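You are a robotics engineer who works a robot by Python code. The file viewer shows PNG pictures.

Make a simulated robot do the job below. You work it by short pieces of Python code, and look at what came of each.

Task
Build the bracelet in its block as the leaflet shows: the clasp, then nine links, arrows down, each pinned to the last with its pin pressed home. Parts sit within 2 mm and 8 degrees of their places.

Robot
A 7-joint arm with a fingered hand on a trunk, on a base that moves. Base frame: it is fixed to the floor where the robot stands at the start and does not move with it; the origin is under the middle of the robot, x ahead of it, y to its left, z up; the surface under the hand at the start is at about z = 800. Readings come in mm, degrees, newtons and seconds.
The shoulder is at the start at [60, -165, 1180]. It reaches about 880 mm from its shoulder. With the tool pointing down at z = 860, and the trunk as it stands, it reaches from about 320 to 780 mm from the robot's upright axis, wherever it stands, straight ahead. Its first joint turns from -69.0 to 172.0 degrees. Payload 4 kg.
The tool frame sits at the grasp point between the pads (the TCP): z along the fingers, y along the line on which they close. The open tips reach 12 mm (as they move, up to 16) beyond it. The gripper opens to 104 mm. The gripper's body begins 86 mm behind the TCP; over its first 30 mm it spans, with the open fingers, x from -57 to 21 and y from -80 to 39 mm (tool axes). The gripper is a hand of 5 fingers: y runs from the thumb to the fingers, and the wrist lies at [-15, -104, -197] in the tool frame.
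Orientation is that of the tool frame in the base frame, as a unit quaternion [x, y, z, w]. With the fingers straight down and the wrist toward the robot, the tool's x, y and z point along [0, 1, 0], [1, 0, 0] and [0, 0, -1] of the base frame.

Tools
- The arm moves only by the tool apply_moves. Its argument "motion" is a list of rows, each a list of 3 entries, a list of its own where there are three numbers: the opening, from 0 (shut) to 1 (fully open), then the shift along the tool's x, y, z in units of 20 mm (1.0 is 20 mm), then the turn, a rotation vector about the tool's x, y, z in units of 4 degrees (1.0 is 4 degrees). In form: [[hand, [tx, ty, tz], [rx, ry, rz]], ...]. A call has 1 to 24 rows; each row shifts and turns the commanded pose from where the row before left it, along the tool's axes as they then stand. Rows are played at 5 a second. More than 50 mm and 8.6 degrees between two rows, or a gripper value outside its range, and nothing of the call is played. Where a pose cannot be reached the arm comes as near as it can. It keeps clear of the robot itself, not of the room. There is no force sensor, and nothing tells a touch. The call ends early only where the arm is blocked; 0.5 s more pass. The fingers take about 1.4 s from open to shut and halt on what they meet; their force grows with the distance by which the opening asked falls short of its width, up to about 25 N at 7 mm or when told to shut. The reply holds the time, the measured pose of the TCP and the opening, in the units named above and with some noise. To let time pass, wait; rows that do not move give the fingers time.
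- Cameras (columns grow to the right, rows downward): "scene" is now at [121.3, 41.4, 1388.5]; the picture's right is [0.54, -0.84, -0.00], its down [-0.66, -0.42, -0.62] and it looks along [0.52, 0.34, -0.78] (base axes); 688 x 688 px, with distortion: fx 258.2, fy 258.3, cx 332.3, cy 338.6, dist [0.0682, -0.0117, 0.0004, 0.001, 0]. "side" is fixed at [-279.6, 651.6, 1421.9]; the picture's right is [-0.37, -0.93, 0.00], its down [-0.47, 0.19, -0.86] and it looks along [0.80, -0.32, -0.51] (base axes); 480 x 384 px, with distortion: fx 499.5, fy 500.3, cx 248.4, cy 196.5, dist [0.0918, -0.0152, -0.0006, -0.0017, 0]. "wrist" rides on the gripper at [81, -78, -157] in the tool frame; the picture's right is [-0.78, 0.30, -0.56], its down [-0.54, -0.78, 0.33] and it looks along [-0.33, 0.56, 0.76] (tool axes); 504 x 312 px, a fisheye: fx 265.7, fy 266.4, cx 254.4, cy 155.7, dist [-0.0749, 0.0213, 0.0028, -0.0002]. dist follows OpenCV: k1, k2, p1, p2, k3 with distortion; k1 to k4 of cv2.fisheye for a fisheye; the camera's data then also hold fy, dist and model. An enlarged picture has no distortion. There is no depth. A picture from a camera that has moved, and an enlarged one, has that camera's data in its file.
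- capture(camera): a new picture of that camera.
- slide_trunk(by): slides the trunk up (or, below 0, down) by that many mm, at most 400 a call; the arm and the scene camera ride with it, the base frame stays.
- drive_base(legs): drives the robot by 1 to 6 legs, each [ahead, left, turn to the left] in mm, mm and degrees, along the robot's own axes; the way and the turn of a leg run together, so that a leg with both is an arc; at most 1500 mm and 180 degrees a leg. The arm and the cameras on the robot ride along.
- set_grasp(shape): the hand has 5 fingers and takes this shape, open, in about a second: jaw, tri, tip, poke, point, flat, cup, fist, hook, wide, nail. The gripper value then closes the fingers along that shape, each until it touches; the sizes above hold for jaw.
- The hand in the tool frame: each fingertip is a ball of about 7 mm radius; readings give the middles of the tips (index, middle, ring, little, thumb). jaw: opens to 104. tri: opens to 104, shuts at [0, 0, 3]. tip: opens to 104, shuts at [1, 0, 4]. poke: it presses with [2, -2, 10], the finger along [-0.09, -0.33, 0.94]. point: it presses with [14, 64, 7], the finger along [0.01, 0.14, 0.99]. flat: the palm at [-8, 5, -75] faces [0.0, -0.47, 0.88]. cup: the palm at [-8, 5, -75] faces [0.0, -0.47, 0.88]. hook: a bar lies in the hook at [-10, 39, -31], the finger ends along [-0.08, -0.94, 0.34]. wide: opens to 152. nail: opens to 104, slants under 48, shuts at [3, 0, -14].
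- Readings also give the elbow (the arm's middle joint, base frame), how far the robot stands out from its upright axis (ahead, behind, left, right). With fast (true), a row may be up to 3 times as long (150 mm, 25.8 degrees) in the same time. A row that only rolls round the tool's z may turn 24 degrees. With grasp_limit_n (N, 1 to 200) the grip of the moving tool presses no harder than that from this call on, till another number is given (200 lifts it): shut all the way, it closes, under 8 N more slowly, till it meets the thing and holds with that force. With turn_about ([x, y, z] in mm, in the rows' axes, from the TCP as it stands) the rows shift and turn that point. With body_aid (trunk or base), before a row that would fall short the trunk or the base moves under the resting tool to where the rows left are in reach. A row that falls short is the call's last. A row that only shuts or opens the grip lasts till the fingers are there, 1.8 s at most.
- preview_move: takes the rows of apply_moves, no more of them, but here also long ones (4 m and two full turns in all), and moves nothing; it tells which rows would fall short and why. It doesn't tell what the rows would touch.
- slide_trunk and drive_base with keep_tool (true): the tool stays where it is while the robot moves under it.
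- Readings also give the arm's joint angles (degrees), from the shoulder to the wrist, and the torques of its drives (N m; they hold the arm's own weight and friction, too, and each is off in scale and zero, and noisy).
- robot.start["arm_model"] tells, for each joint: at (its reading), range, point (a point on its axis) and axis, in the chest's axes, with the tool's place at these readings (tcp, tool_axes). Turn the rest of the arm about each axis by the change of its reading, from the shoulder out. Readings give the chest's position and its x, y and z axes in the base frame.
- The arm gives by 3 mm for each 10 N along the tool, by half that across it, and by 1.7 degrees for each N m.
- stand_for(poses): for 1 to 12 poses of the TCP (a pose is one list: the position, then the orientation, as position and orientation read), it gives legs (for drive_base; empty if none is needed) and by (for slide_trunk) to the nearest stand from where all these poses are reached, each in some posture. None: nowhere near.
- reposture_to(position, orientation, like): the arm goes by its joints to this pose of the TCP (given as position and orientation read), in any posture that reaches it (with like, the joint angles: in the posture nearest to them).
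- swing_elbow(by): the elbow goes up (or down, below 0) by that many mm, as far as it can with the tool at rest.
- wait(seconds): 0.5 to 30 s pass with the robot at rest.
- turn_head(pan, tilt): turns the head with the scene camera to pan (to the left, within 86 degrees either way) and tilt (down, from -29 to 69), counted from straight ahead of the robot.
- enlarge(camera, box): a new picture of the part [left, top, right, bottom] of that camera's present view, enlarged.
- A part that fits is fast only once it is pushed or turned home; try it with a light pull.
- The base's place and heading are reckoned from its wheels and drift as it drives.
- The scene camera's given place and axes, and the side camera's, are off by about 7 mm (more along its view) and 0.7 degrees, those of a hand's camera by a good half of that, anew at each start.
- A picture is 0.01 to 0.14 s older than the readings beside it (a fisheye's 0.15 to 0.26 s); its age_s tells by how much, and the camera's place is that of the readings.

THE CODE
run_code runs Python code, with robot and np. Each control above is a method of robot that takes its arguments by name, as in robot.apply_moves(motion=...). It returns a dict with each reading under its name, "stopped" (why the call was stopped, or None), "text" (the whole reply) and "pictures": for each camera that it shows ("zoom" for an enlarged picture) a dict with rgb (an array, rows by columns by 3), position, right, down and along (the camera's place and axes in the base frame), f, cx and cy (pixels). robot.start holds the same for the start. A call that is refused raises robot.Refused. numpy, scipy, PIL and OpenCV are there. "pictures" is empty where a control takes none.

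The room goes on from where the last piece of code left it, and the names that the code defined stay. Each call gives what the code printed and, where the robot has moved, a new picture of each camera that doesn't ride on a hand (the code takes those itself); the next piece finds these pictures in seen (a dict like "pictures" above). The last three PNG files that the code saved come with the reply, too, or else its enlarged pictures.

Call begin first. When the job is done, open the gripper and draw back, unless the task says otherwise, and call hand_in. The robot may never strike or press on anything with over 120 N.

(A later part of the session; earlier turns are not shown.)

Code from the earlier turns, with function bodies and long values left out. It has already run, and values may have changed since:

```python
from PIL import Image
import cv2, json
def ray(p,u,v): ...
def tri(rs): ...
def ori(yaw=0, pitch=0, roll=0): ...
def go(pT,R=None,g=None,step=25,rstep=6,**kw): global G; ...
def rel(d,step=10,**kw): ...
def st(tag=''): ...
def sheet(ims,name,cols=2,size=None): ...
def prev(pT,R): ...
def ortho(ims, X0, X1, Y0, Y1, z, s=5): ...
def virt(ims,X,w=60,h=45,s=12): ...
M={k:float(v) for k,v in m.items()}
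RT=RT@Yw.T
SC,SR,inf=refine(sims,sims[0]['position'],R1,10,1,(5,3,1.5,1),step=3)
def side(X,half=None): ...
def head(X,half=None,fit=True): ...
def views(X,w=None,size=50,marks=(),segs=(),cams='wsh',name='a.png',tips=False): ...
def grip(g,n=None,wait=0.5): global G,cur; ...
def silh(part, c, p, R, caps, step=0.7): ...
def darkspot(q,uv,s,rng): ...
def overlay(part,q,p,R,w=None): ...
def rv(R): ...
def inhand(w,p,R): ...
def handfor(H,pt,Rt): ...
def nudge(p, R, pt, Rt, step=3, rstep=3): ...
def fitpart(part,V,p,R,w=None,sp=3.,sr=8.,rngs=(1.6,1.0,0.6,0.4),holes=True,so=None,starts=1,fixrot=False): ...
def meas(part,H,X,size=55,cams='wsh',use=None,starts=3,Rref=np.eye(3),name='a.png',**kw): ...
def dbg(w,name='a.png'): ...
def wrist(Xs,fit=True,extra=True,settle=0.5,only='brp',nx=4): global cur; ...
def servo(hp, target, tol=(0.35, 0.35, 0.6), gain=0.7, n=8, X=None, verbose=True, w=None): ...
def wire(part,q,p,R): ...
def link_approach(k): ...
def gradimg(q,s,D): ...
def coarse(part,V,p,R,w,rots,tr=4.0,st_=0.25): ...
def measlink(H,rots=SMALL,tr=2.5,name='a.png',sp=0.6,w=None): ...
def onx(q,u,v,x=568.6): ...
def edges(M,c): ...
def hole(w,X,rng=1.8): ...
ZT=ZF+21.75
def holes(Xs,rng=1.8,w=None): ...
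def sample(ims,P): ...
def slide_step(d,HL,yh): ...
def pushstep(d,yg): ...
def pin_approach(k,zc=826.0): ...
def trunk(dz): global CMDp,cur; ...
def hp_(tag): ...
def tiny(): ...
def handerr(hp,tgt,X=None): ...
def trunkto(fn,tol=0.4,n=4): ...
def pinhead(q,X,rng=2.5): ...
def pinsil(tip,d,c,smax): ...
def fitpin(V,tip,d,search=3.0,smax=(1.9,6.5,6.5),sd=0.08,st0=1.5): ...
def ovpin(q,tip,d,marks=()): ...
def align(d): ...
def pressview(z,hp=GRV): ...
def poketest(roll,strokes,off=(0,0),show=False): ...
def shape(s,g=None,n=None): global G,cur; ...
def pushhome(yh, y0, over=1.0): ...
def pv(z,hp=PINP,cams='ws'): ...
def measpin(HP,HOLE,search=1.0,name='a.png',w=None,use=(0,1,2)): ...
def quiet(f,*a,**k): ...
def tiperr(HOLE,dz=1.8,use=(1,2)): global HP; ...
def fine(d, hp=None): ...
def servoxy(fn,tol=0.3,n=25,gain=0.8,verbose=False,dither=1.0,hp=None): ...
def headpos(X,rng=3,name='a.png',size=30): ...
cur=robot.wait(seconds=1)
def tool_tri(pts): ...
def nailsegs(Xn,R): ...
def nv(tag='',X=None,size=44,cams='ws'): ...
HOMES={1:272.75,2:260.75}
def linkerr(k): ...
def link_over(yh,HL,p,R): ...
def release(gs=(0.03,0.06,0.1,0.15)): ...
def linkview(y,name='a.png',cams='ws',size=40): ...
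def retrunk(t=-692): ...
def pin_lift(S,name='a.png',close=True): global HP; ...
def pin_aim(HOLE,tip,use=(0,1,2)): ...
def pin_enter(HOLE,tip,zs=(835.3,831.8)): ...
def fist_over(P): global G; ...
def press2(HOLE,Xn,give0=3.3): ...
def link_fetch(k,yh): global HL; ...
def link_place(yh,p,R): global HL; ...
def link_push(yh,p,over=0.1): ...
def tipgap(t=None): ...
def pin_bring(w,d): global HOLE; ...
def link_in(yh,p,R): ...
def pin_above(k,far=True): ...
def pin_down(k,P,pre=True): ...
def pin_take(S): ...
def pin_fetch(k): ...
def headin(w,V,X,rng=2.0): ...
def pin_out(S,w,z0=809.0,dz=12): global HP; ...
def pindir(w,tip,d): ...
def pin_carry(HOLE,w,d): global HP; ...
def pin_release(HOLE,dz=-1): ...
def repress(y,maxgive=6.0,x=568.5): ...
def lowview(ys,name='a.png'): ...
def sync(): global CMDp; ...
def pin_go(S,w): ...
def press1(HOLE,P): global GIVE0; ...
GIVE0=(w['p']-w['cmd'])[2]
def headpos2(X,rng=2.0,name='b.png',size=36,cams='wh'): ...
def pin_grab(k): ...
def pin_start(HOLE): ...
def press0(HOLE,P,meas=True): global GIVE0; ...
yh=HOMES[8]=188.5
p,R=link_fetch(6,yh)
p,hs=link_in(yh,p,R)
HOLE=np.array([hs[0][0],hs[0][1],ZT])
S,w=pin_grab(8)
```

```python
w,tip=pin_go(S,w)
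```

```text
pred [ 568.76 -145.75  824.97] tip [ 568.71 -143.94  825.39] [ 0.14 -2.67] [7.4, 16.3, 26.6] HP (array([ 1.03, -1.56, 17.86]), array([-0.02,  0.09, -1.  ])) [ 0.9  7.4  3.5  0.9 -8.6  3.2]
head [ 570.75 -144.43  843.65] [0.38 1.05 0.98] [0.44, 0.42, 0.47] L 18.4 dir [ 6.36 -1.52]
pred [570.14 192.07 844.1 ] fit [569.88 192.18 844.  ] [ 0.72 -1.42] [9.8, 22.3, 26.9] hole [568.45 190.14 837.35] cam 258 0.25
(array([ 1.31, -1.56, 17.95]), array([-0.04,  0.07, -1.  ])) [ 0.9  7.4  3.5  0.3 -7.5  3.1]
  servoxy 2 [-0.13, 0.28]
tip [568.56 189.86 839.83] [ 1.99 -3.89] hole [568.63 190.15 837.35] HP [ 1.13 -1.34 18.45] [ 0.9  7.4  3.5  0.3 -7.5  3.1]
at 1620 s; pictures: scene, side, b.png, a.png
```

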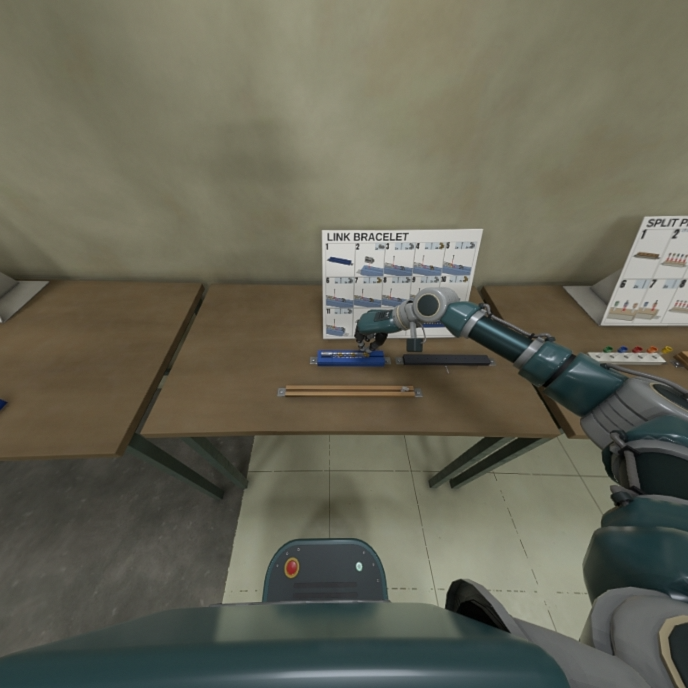

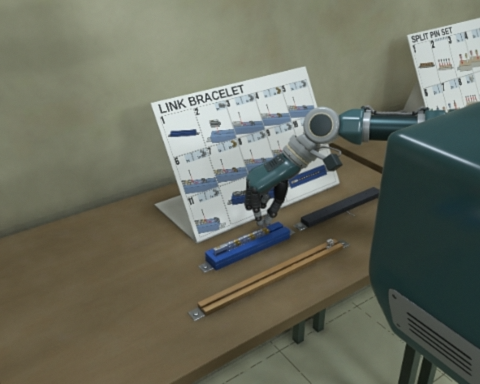

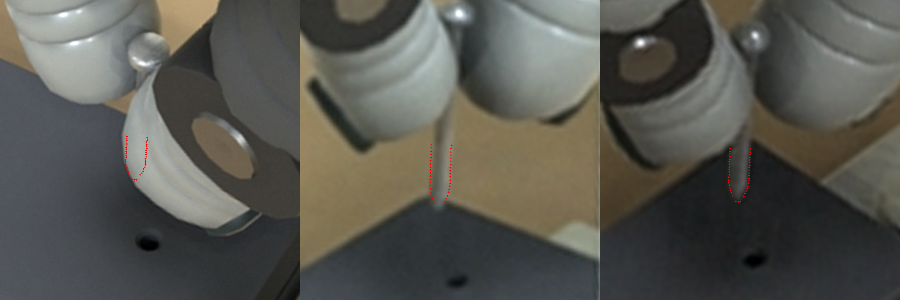

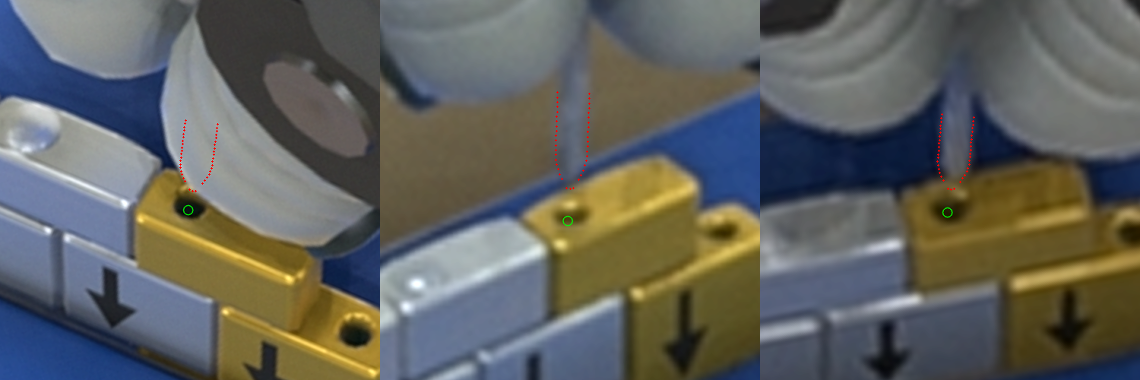

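```python
w,t=pin_enter(HOLE,tip)
```

```text
[568.29 190.06 834.72] [1.3  1.23 1.52] [ 0.9  7.4  3.5  0.3 -7.5  3.1]
[568.29 190.01 832.03] [1.31 1.17 1.75] [ 0.9  7.4  3.5  0.3 -7.5  3.1]
at 1623 s; pictures: scene, side, a.png
```

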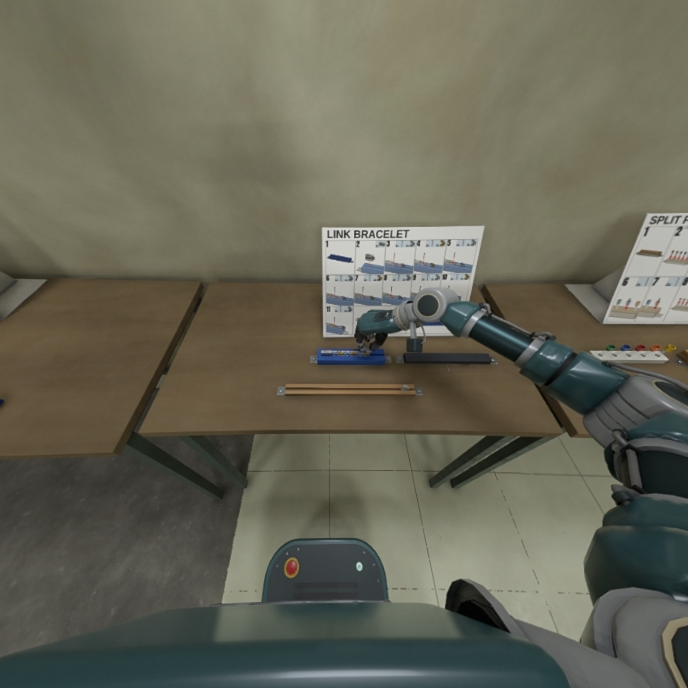

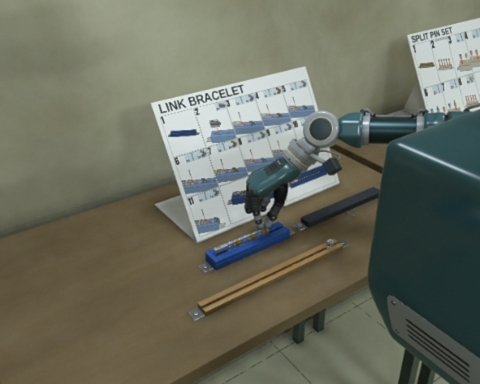

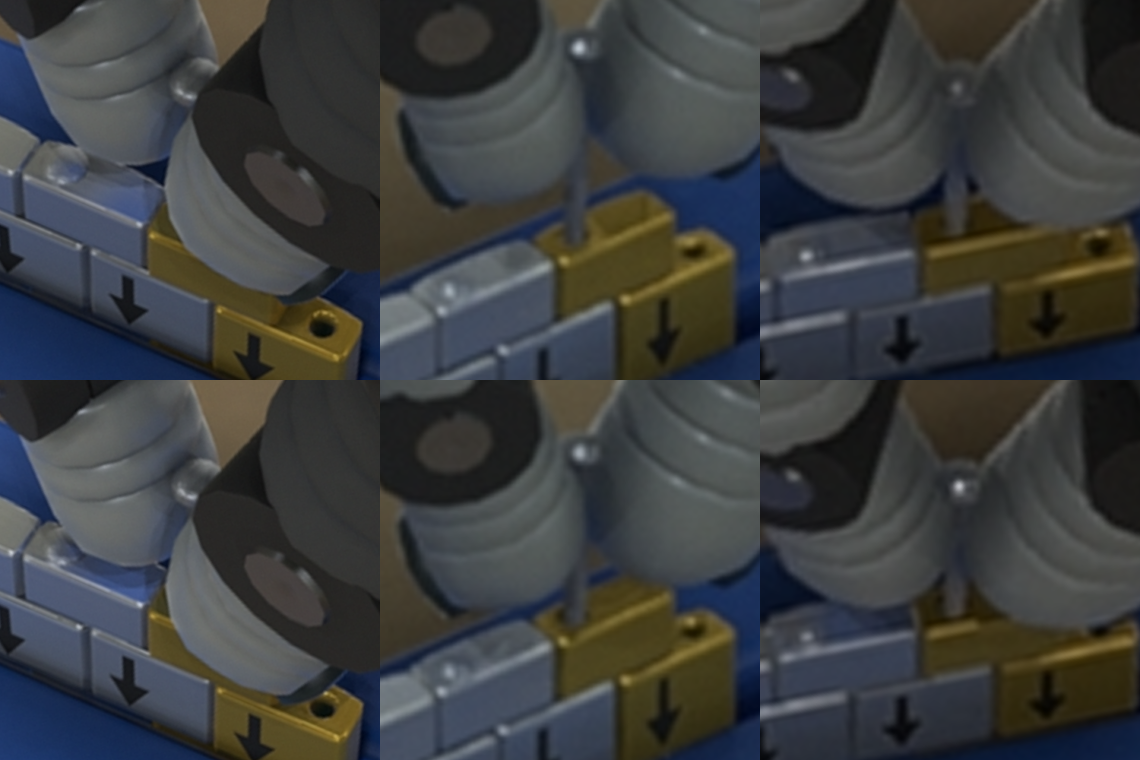

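```python
Xn=pin_start(HOLE)
```

```text
head [568.15 189.23 853.46] [0.11 0.08 0.12] [0.51, 0.54, 0.76]
head [567.93 189.27 853.69] [0.23 0.18 0.35] [0.4, 0.46, 0.36]
  servoxy 8 [-0.03, -0.44]
give0 1.7211137461110866
touch nail [568.03 190.44 852.59] h-c [1.4  0.55 2.44] thumb [ 19.9  19.2 -19.8] tq [11.43, 4.96, 6.48, 2.13]
shift [-0.4  0.1]
shift nail [566.77 190.85 852.06] h-c [0.55 0.88 1.87] thumb [ 19.3  18.  -19.9] tq [11.12, 5.06, 6.2, 2.05]
3 nail [566.49 190.22 849.64] h-c [0.24 0.24 2.48] thumb [ 19.3  18.  -19.9] tq [10.93, 4.81, 6.16, 2.11]
at 1646 s; pictures: scene, side, a.png
```

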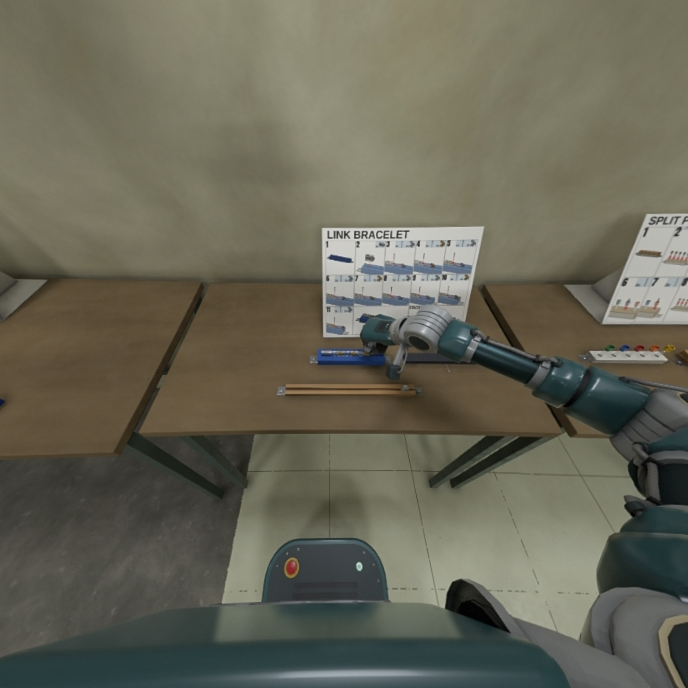

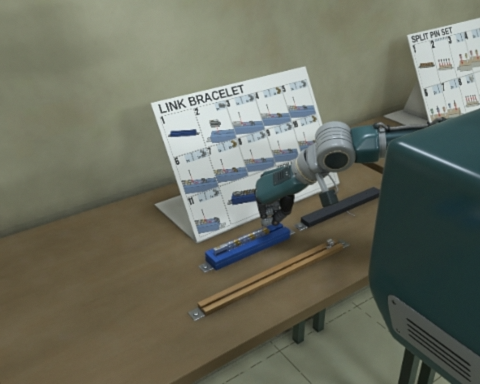

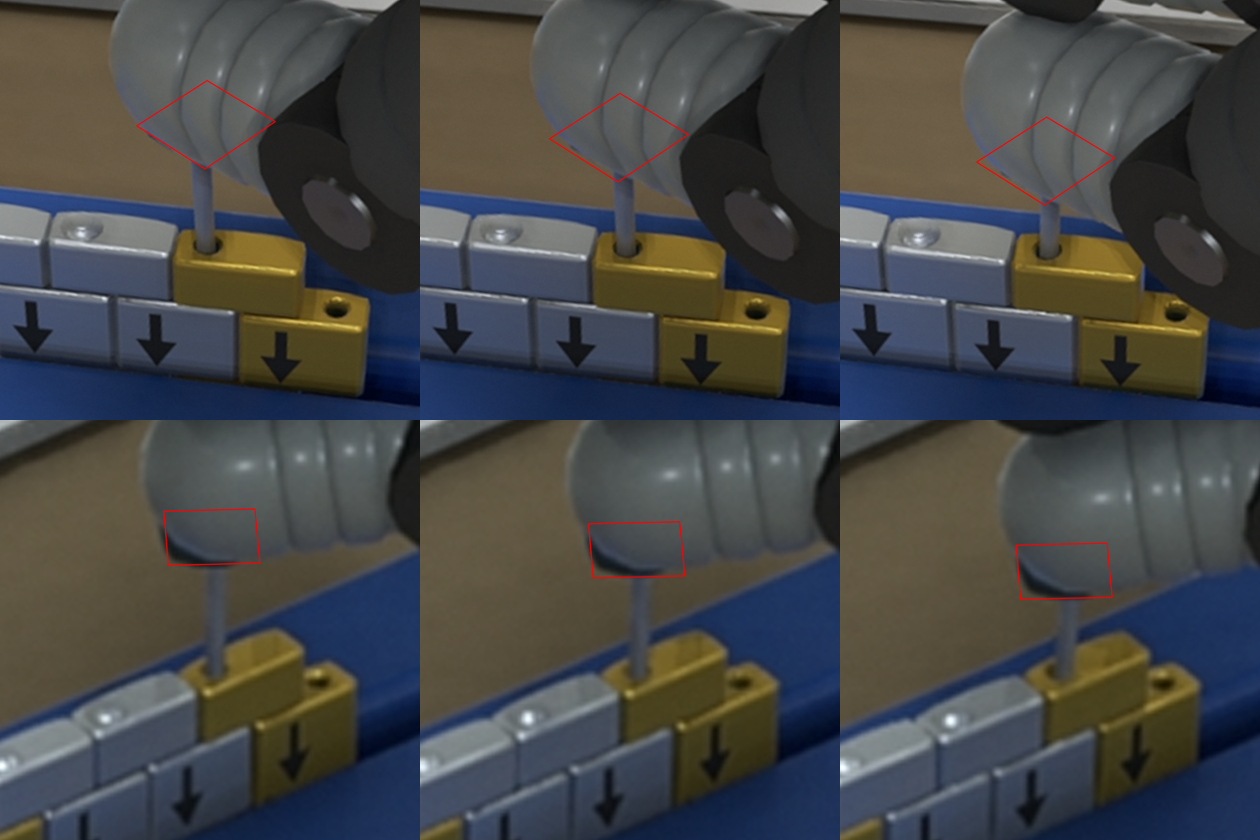

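```python
rel([0.8,-0.4,0],step=1); w=press2(HOLE,Xn,GIVE0)
```

```text
nail [567.3  190.25 846.12] give 1.2 [ 18.7  18.5 -20.3] 10.94
nail [567.76 190.81 843.22] give 2.2 [ 19.1  18.8 -20.2] 9.79
nail [568.47 190.84 839.38] give 2.4 [ 19.8  18.  -19. ] 9.56
nail [567.85 190.96 837.38] give 4.4 [ 19.   18.8 -20.4] 8.27
nail [568.33 190.7  835.85] give 6.7 [ 18.7  19.1 -20.8] 6.52
mid hole [568.8  177.65 831.3 ]
at 1654 s; pictures: scene, side, a.png
```

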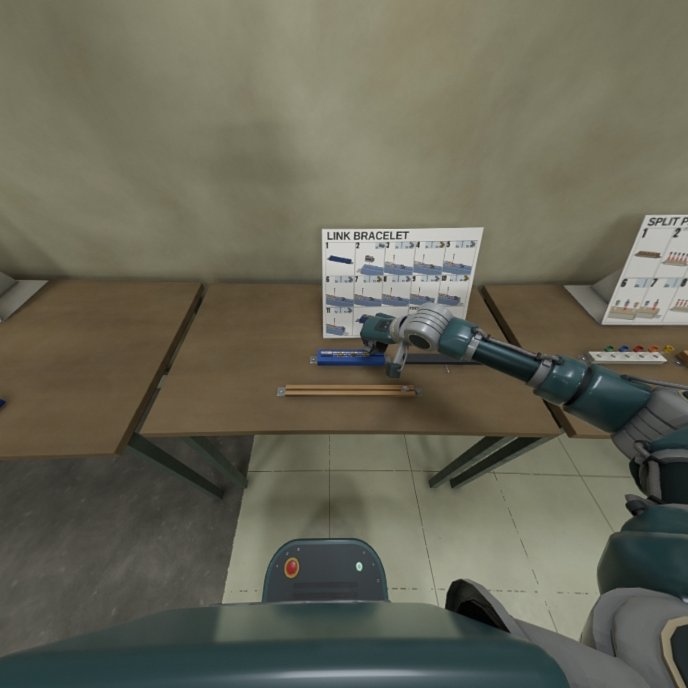

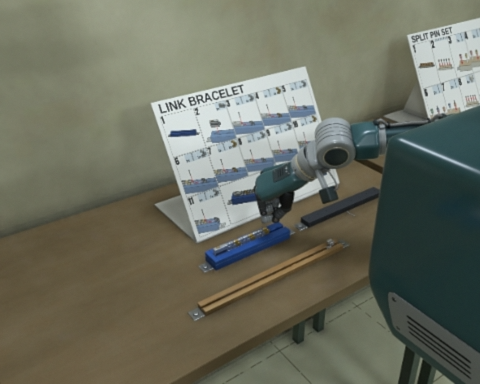

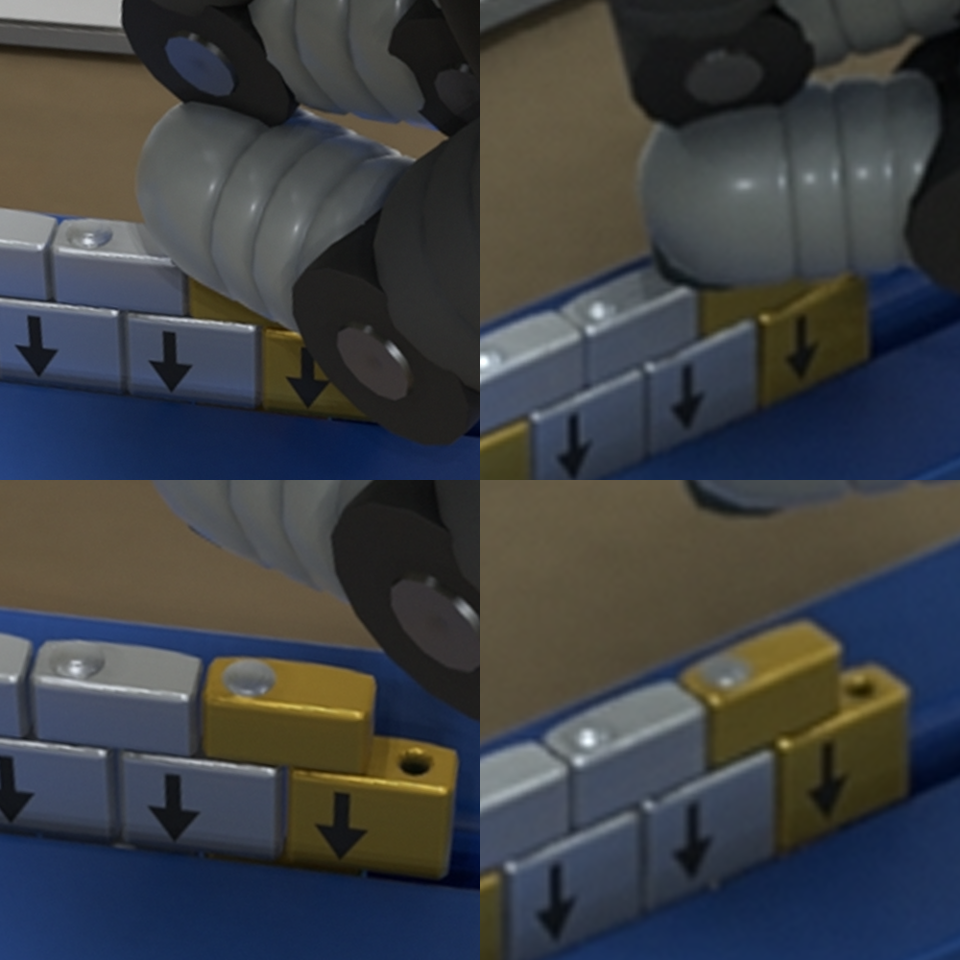

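```python
yh=HOMES[9]=177.7
sync(); p,R=link_fetch(8,yh)
```

```text
sync [0.7  0.46 1.  ] 256
e [-0.02  0.93 -5.  ] [468.47  99.03 806.8 ] 230
e [-0.69  0.14 -1.73] [468.44  99.42 806.8 ] 223
e [ 0.42 -0.22 -0.03] [468.47  99.03 806.8 ] 218
link [572.12 162.75 841.09] [ 0.43 -0.08 -1.81] inl 83 [51, 64] pinch [-1.7  -7.67 15.63] rot in hand [ 4.12 -0.79 -1.24] cam 225 0.18
[ 1.5  8.9  2.6  0.2 -6.3  2.6]
at 1675 s; pictures: scene, side, a.png
```

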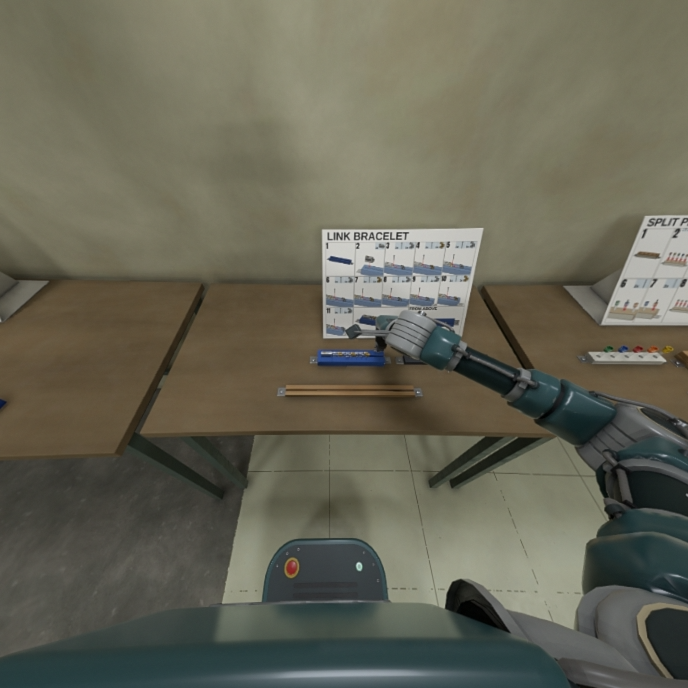

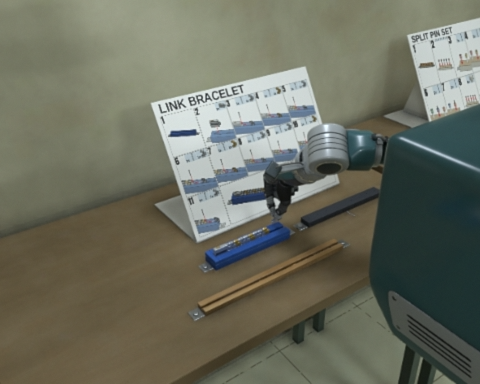

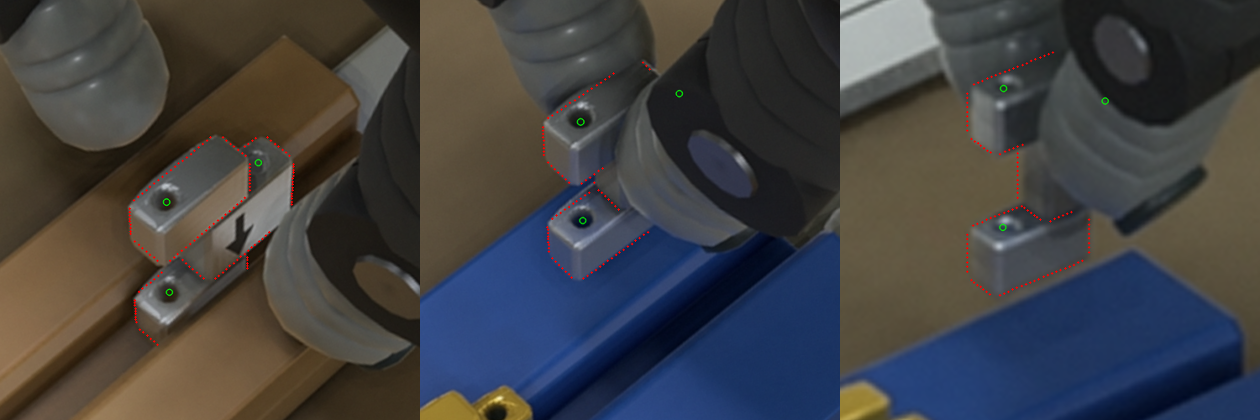

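```python
sync(); p,hs=link_in(yh-0.4,p,R)
```

```text
sync [ 0.98 -0.77  0.8 ] 233
link [568.68 167.61 826.97] [ 0.09 -0.04 -0.15] inl 87 [56, 62] pinch [-1.93 -8.32 15.79] rot in hand [ 7.42 -0.41 -0.18] cam 212 0.24
[568.57 167.61 819.27] [-0.42  0.    1.18]
link [568.08 166.85 816.05] [-0.03  0.6   1.85] 83 [45, 70] top hole [568.28 166.96 837.79]
pushed to [568.03 156.76 832.43] mid hole [568.14 166.07 831.3 ] [ 1.9  5.6  4.6  0.3 -6.2  2. ]
link [567.88 177.92 816.07] [-0.14  0.76  0.93] 91 [63, 65] top hole [568.1  178.01 837.82]
[array([568.32, 177.88, 837.35]), array([568.19, 166.1 , 831.3 ])]
at 1699 s; pictures: scene, side, b.png, a.png
```

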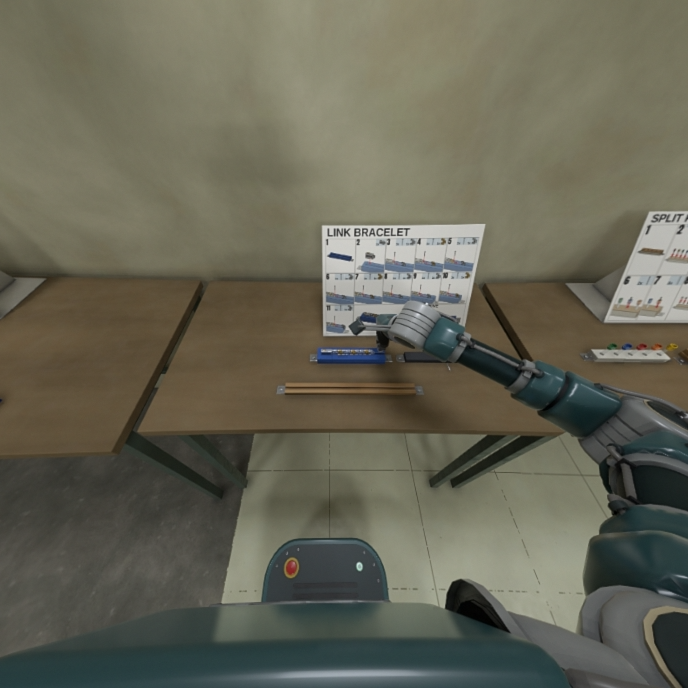

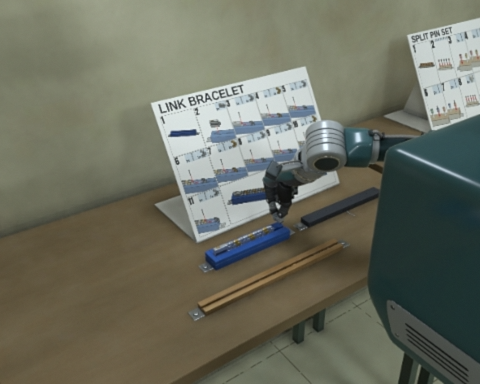

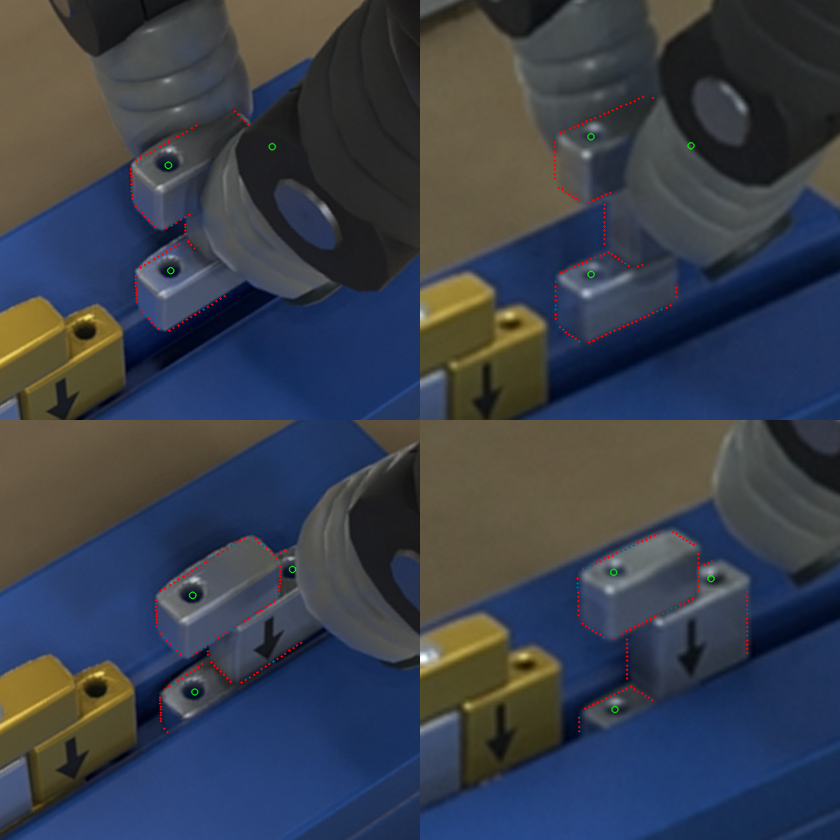

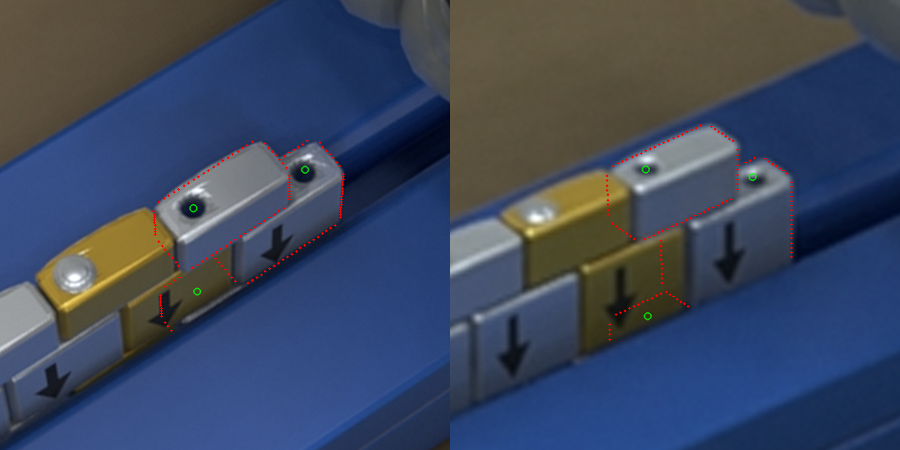

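```python
HOLE9=np.array([hs[0][0],hs[0][1],ZT])
rel([0,0,40],step=12); retrunk()
go([500,70,905],ori(20),step=20); shape('nail',0.14,)
Xp=np.array([490,45,900.]); dv=SC-Xp; az=np.degrees(np.arctan2(dv[1],dv[0])); el=np.degrees(np.arctan2(dv[2],np.hypot(dv[0],dv[1]))); print(az,el)
Rp=ori(az-90,el); print((RT.T@Rp)[:,0],dv/np.linalg.norm(dv)); print(prev(Xp,Rp))
go(Xp,Rp,step=15,rstep=4); st()
fr=[]
for g,n in ((0.14,2),(0.06,2),(0.02,2),(0,1),(0.1,2),(0,2),(0.1,2),(0,5)):
    grip(g,n,0.8)
    w=wrist([Xp]); X=w['p']+w['R']@np.array([3,-2,-12.])
    q=virt([side(X)],X,36,28,10); im=np.clip(q['rgb']*1.4,0,255).astype(np.uint8); cv2.putText(im,'%s %s'%(g,n),(5,20),0,0.6,(255,0,0),2); fr.append(im)
    print(g,n,cur['grip_width'],cur['fingertips'][0],cur['fingertips'][4],round(tipgap(),1),w['inf']['n'])
Image.fromarray(np.vstack([np.hstack(fr[:4]),np.hstack(fr[4:])])).save('a.png')
```

```text
132.28383090342354 30.51697050681155
[-0.58  0.64  0.51] [-0.58  0.64  0.51]
every row is in reach
fingertips at the last pose, as now bent (base frame): [[475.0, 173.0, 914.0], [487.0, 142.0, 936.0], [501.0, 130.0, 935.0], [512.0, 121.0, 935.0], [460.0, 147.0, 914.0]]
 T [490.24  43.94 900.1 ] err [ 0.24 -1.06  0.1 ] [ 0.3  -0.35  0.25] w 14.6 tips [3.3, 14.9, -13.5] [2.2, -14.7, -14.7] elb [ 174. -185. 1115.]
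0.14 2 14.6 [3.3, 14.9, -13.5] [2.2, -14.7, -14.7] 29.6 304
0.06 2 7.9 [4.0, 10.5, -13.6] [2.4, -11.5, -15.9] 22.2 310
0.02 2 3.4 [4.0, 8.9, -14.7] [3.3, -8.7, -14.6] 17.6 310
0 1 0.1 [3.7, 5.6, -12.7] [1.9, -5.7, -15.2] 11.7 317
0.1 2 9.3 [2.5, 12.1, -12.8] [2.2, -12.6, -15.2] 24.8 311
0 2 0.0 [3.1, 3.6, -14.4] [1.6, -8.2, -14.7] 11.9 320
0.1 2 10.3 [2.7, 14.0, -14.7] [2.3, -13.2, -15.5] 27.2 306
0 5 0.1 [3.2, 3.7, -13.6] [2.9, -6.8, -16.0] 10.8 318
at 1728 s; pictures: scene, side, a.png
```

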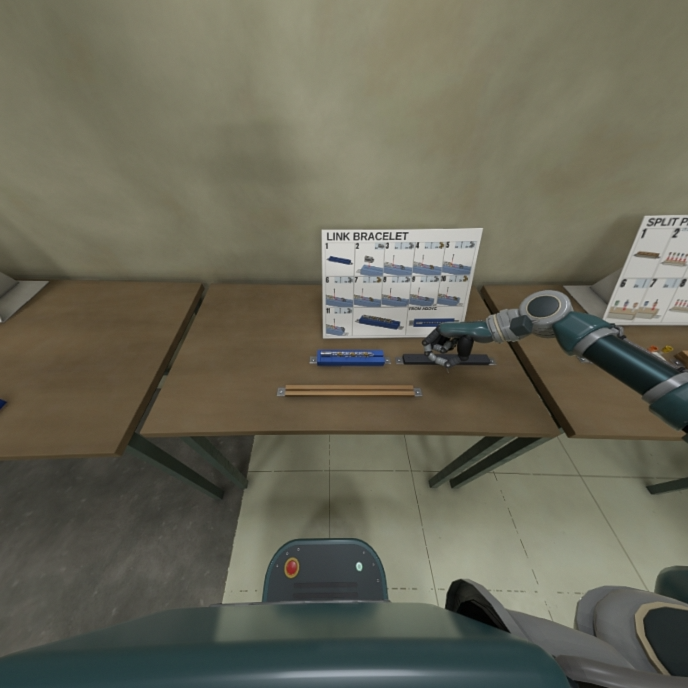

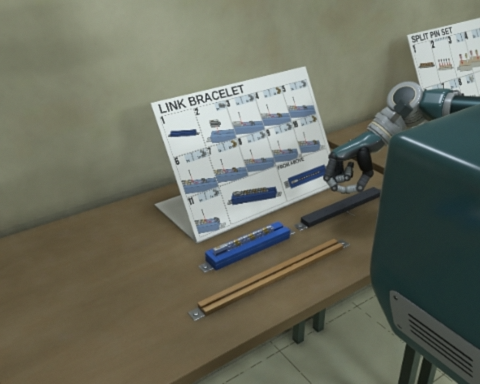

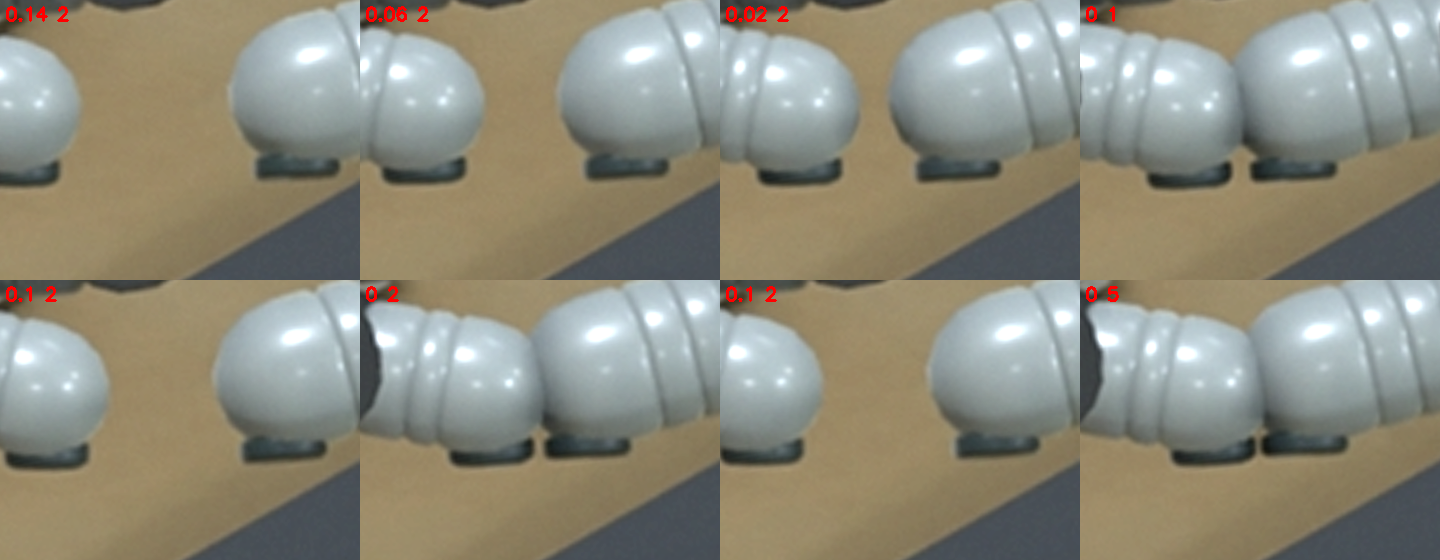

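```python
grip(0.1,2,0)
go([510,20,890],ori(60),step=15,rstep=4); go([530,-30,850],ori(80),step=12,rstep=4); st(); print(cur['joint angles'])
w,V=views([537,-37,803],size=44,cams='wsh',name=None)
os_=[ortho(ims,515,560,-60,-15,803.5,10) for ims in (w['ims'],[side([537,-37,803])],[head([537,-37,803])])]
sheet(V+[np.clip(o*1.3,0,255).astype(np.uint8) for o in os_],'a.png',3,450); print(M)
```

```text
T [529.25 -31.67 850.4 ] err [-0.75 -1.67  0.4 ] [0.47 0.02 0.36] w 11.4 tips [3.1, 13.1, -14.4] [2.2, -12.9, -15.8] elb [ 209. -164. 1093.]
[49.7, 62.6, -56.1, 76.1, 110.5, -73.0, -79.3]
{'z0': 802.4485449886469, 'bx': np.float64(568.5957702421456), 'bw': 19.970202101570646, 'bL': np.float64(318.911196869297), 'bR': np.float64(133.30364181841182), 'bt': 823.7136011440144, 's1': 309.6, 's2': 278.7, 'zs': 815.8, 'rx': np.float64(468.4577261774295), 'rw': 13.87729660613942, 'rL': np.float64(398.19416862214337), 'rR': np.float64(68.17392791253438), 'rt': 812.8673468221416, 'px': np.float64(568.261193568197), 'pw': 13.997192354838395, 'pL': np.float64(75.25107635423133), 'pR': np.float64(-158.84515631193236), 'pt': 815.7944128561948}
at 1733 s; pictures: scene, side, a.png
```

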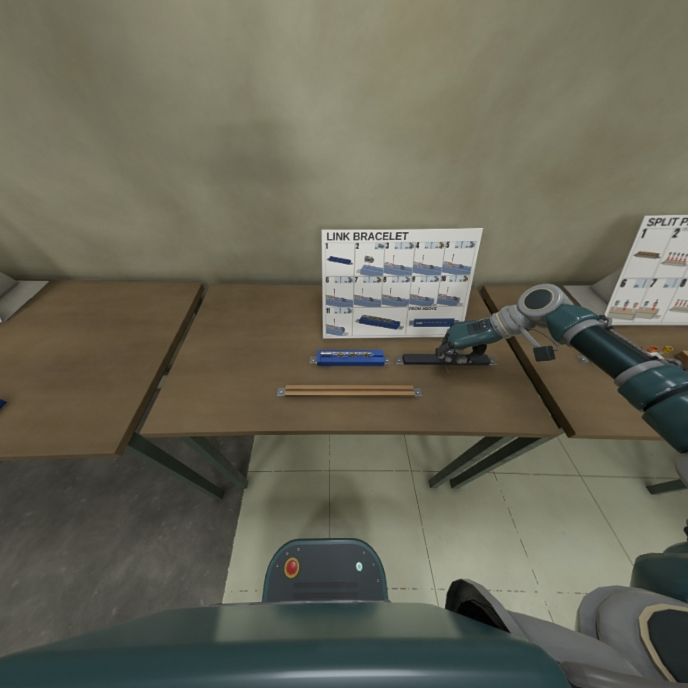

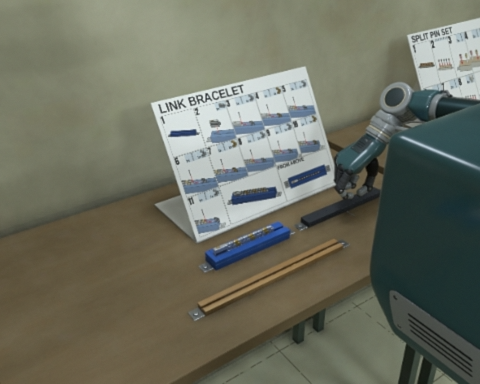

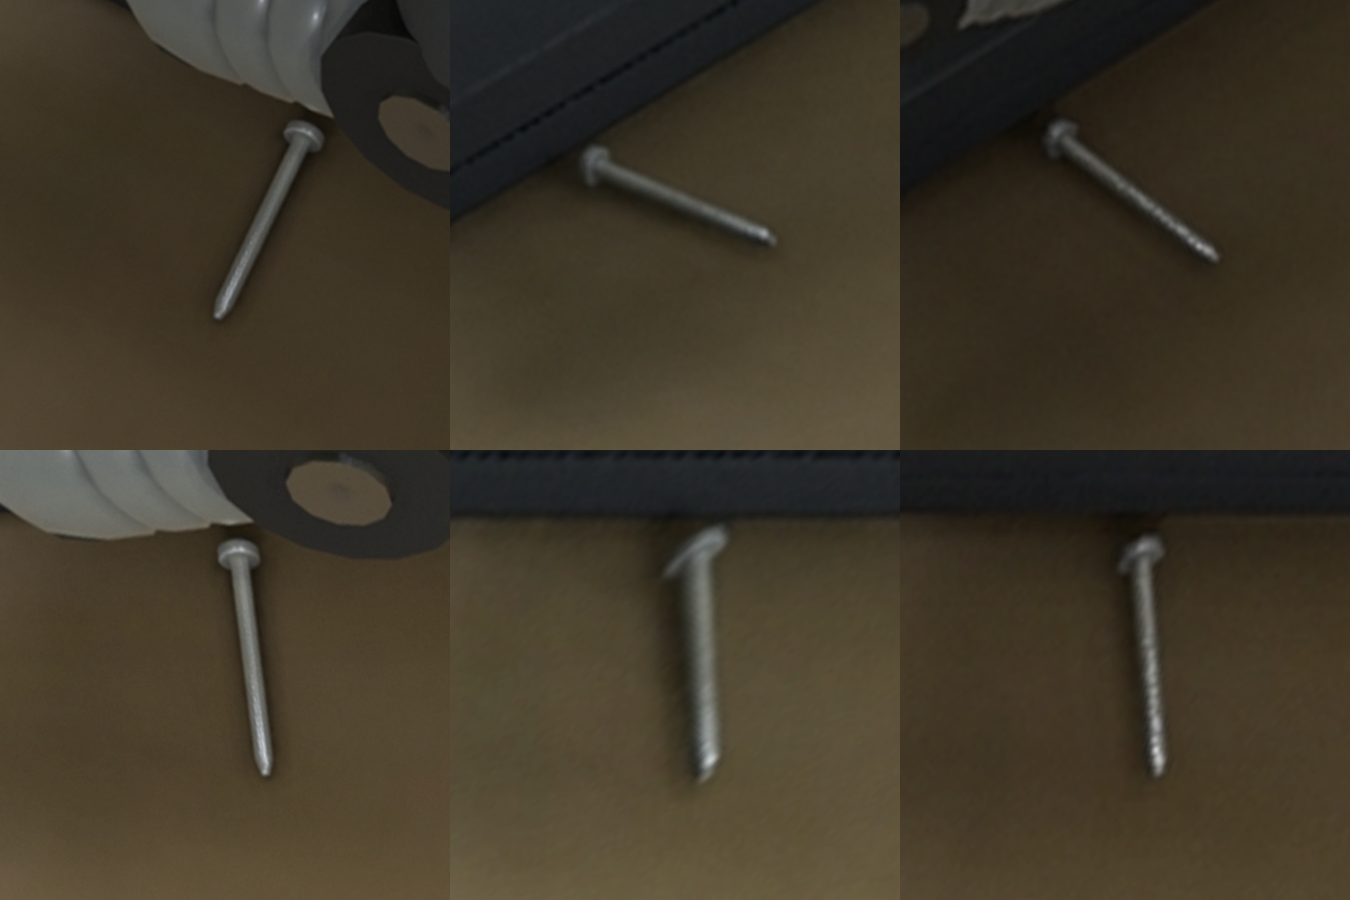

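```python
k_=500/450
PH,e1=tri([ray(V[0],304*k_,135*k_),ray(V[1],146*k_,166*k_),ray(V[2],161*k_,138*k_)]); PT_,e2=tri([ray(V[0],218*k_,319*k_),ray(V[1],325*k_,242*k_),ray(V[2],318*k_,260*k_)])
print(PH,e1,PT_,e2,np.linalg.norm(PH-PT_),np.degrees(np.arctan2(*(PT_-PH)[[1,0]]))-90+360)
for yw in (85,90,95): print(yw,prev([538,-39,800],ori(yw))[:200])
print([(j['range'] if isinstance(j,dict) else j) for j in robot.start['arm_model'].get('joints',[])] if isinstance(robot.start['arm_model'],dict) else robot.start['arm_model']); tiny()
```

```text
[549.18 -38.95 803.91] [0.18465292784194917, 0.12408548306397764, 0.09831819711989026] [527.97 -41.43 802.6 ] [0.08239032365177641, 0.08134908733475346, 0.12621540277291163] 21.397489134870494 96.65023036930643
85 every row is in reach
fingertips at the last pose, as now bent (base frame): [[526.0, 107.0, 814.0], [540.0, 91.0, 848.0], [557.0, 91.0, 856.0], [568.0, 92.0, 862.0], [531.0, 81.0, 815.0]]
90 every row is in reach
fingertips at the last pose, as now bent (base frame): [[525.0, 106.0, 814.0], [541.0, 92.0, 848.0], [557.0, 93.0, 856.0], [568.0, 95.0, 862.0], [532.0, 81.0, 815.0]]
95 every row is in reach
fingertips at the last pose, as now bent (base frame): [[524.0, 105.0, 814.0], [541.0, 93.0, 848.0], [557.0, 96.0, 856.0], [567.0, 98.0, 862.0], [533.0, 81.0, 815.0]]
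[]
at 1733 s; pictures: scene, side, a.png
```

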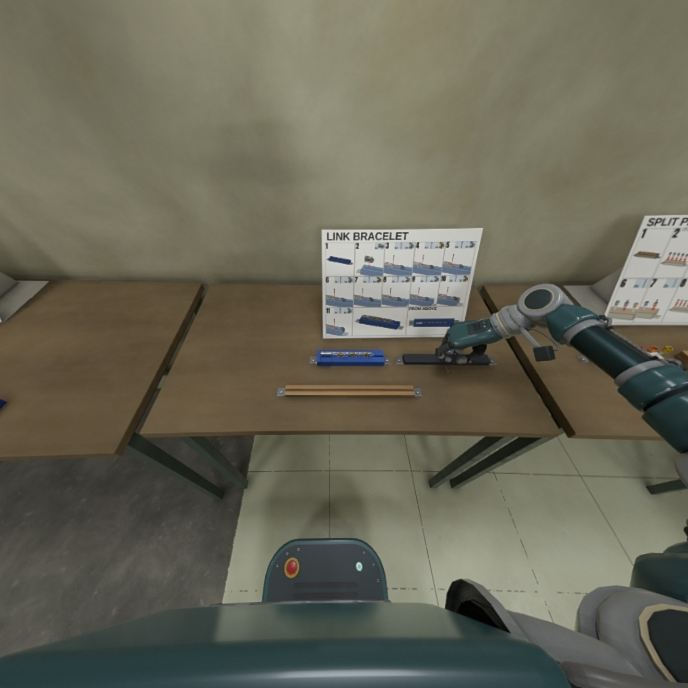

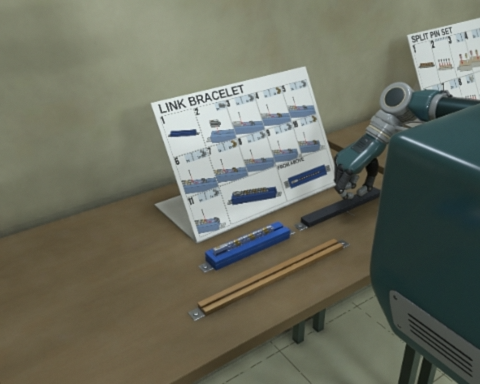

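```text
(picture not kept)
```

```python
NP0=np.array([2.9,-1.0,-7.6]); ZTAB=801.9
Rg=ori(92,-4); dpin=(PT_-PH)/np.linalg.norm(PT_-PH); Gp=PH+12*dpin; Gp[2]=ZTAB
go(Gp+[0,0,24]-RT.T@Rg@NP0,Rg,step=8,rstep=3)
e,w=servoxy(handerr(NP0,Gp+[0,0,24],Gp),0.7,8,hp=NP0)
Xn=w['p']+w['R']@NP0; rel([0,0,ZTAB+10-Xn[2]],step=4)
e,w=servoxy(handerr(NP0,Gp+[0,0,10],Gp),0.5,8,hp=NP0); Xn=w['p']+w['R']@NP0
trunk(ZTAB+3-Xn[2])
w,V=views(Gp+[0,0,8],size=70,cams='wsh',name=None); print(w['p']+w['R']@NP0,Gp,w['p']-w['cmd'],w['inf']['n']); sheet(V,'a.png',3,480); st(); print(cur['joint angles'],cur['joint torques'])
```

```text
servoxy 2 [-0.45, -0.14]
  servoxy 4 [-0.18, -0.45]
[537.74 -39.77 804.27] [537.28 -40.34 801.9 ] [0.4  0.03 0.28] 93
 T [541.16 -38.4  797.3 ] err [0.46 0.2  0.69] [0.21 0.04 0.29] w 11.4 tips [3.1, 13.1, -14.4] [2.2, -12.9, -15.8] elb [ 235. -143. 1067.]
[50.0, 56.2, -58.5, 64.6, 110.3, -76.7, -98.8] [12.33, 9.1, 6.37, 2.06, 0.76, -0.12, 0.0]
at 1742 s; pictures: scene, side, a.png
```

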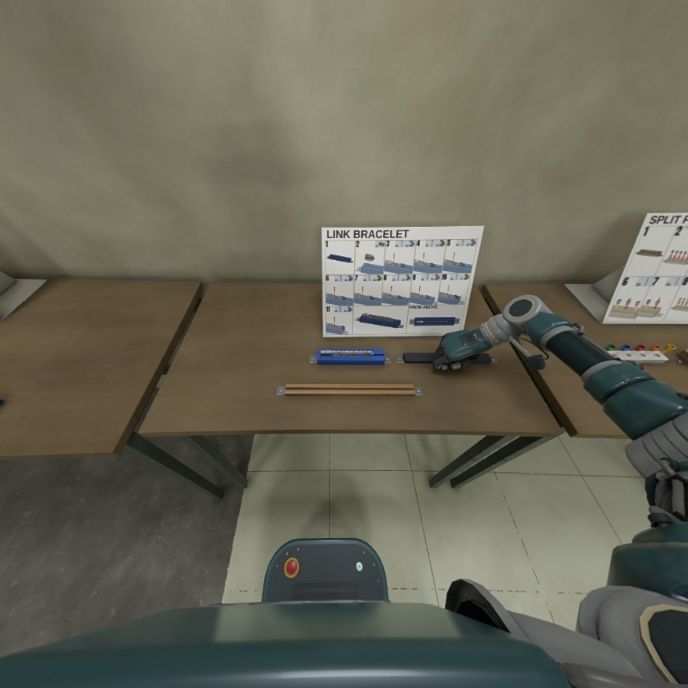

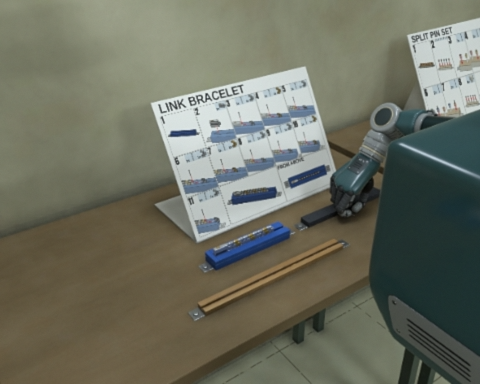

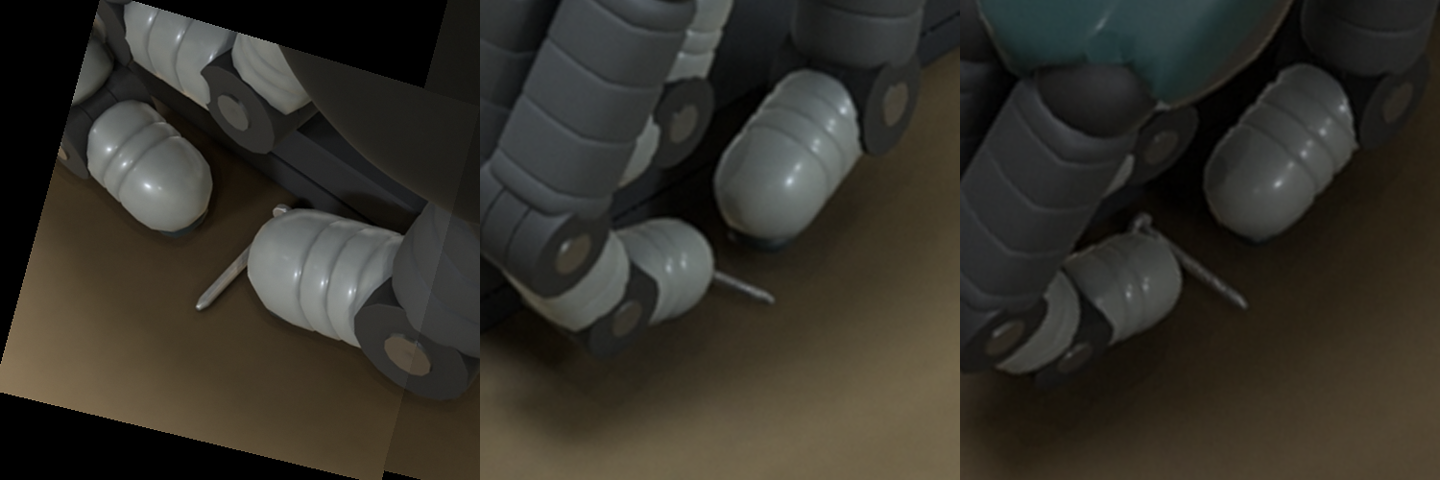

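```python
def gv(X,size=44,tag=''):
    w,V=views(X,size=size,cams='wsh',name=None)
    print(tag,'nail',w['p']+w['R']@NP0,'h-c',w['p']-w['cmd'],'tips',w['tips'][[0,4]].ravel(),'tq',cur['joint torques'][:4],w['inf']['n'])
    return w,[np.clip(q['rgb']*1.35,0,255).astype(np.uint8) for q in V],V
trunk(-3.0); w,a,V=gv(Gp+[0,0,5],tag='down')
grip(0,3,0.5); w,b,V=gv(Gp+[0,0,5],tag='shut')
sheet(a+b,'a.png',3,440)
```

```text
down nail [537.7  -39.98 801.67] h-c [ 0.37 -0.16  0.69] tips [  3.1  13.1 -14.4   2.2 -12.9 -15.8] tq [12.25, 8.55, 6.48, 1.88] 93
shut nail [537.64 -39.95 801.9 ] h-c [ 0.3  -0.13  0.92] tips [  3.5   3.7 -13.7   1.5  -8.  -14.4] tq [12.15, 9.12, 6.12, 1.67] 92
at 1746 s; pictures: scene, side, a.png
```

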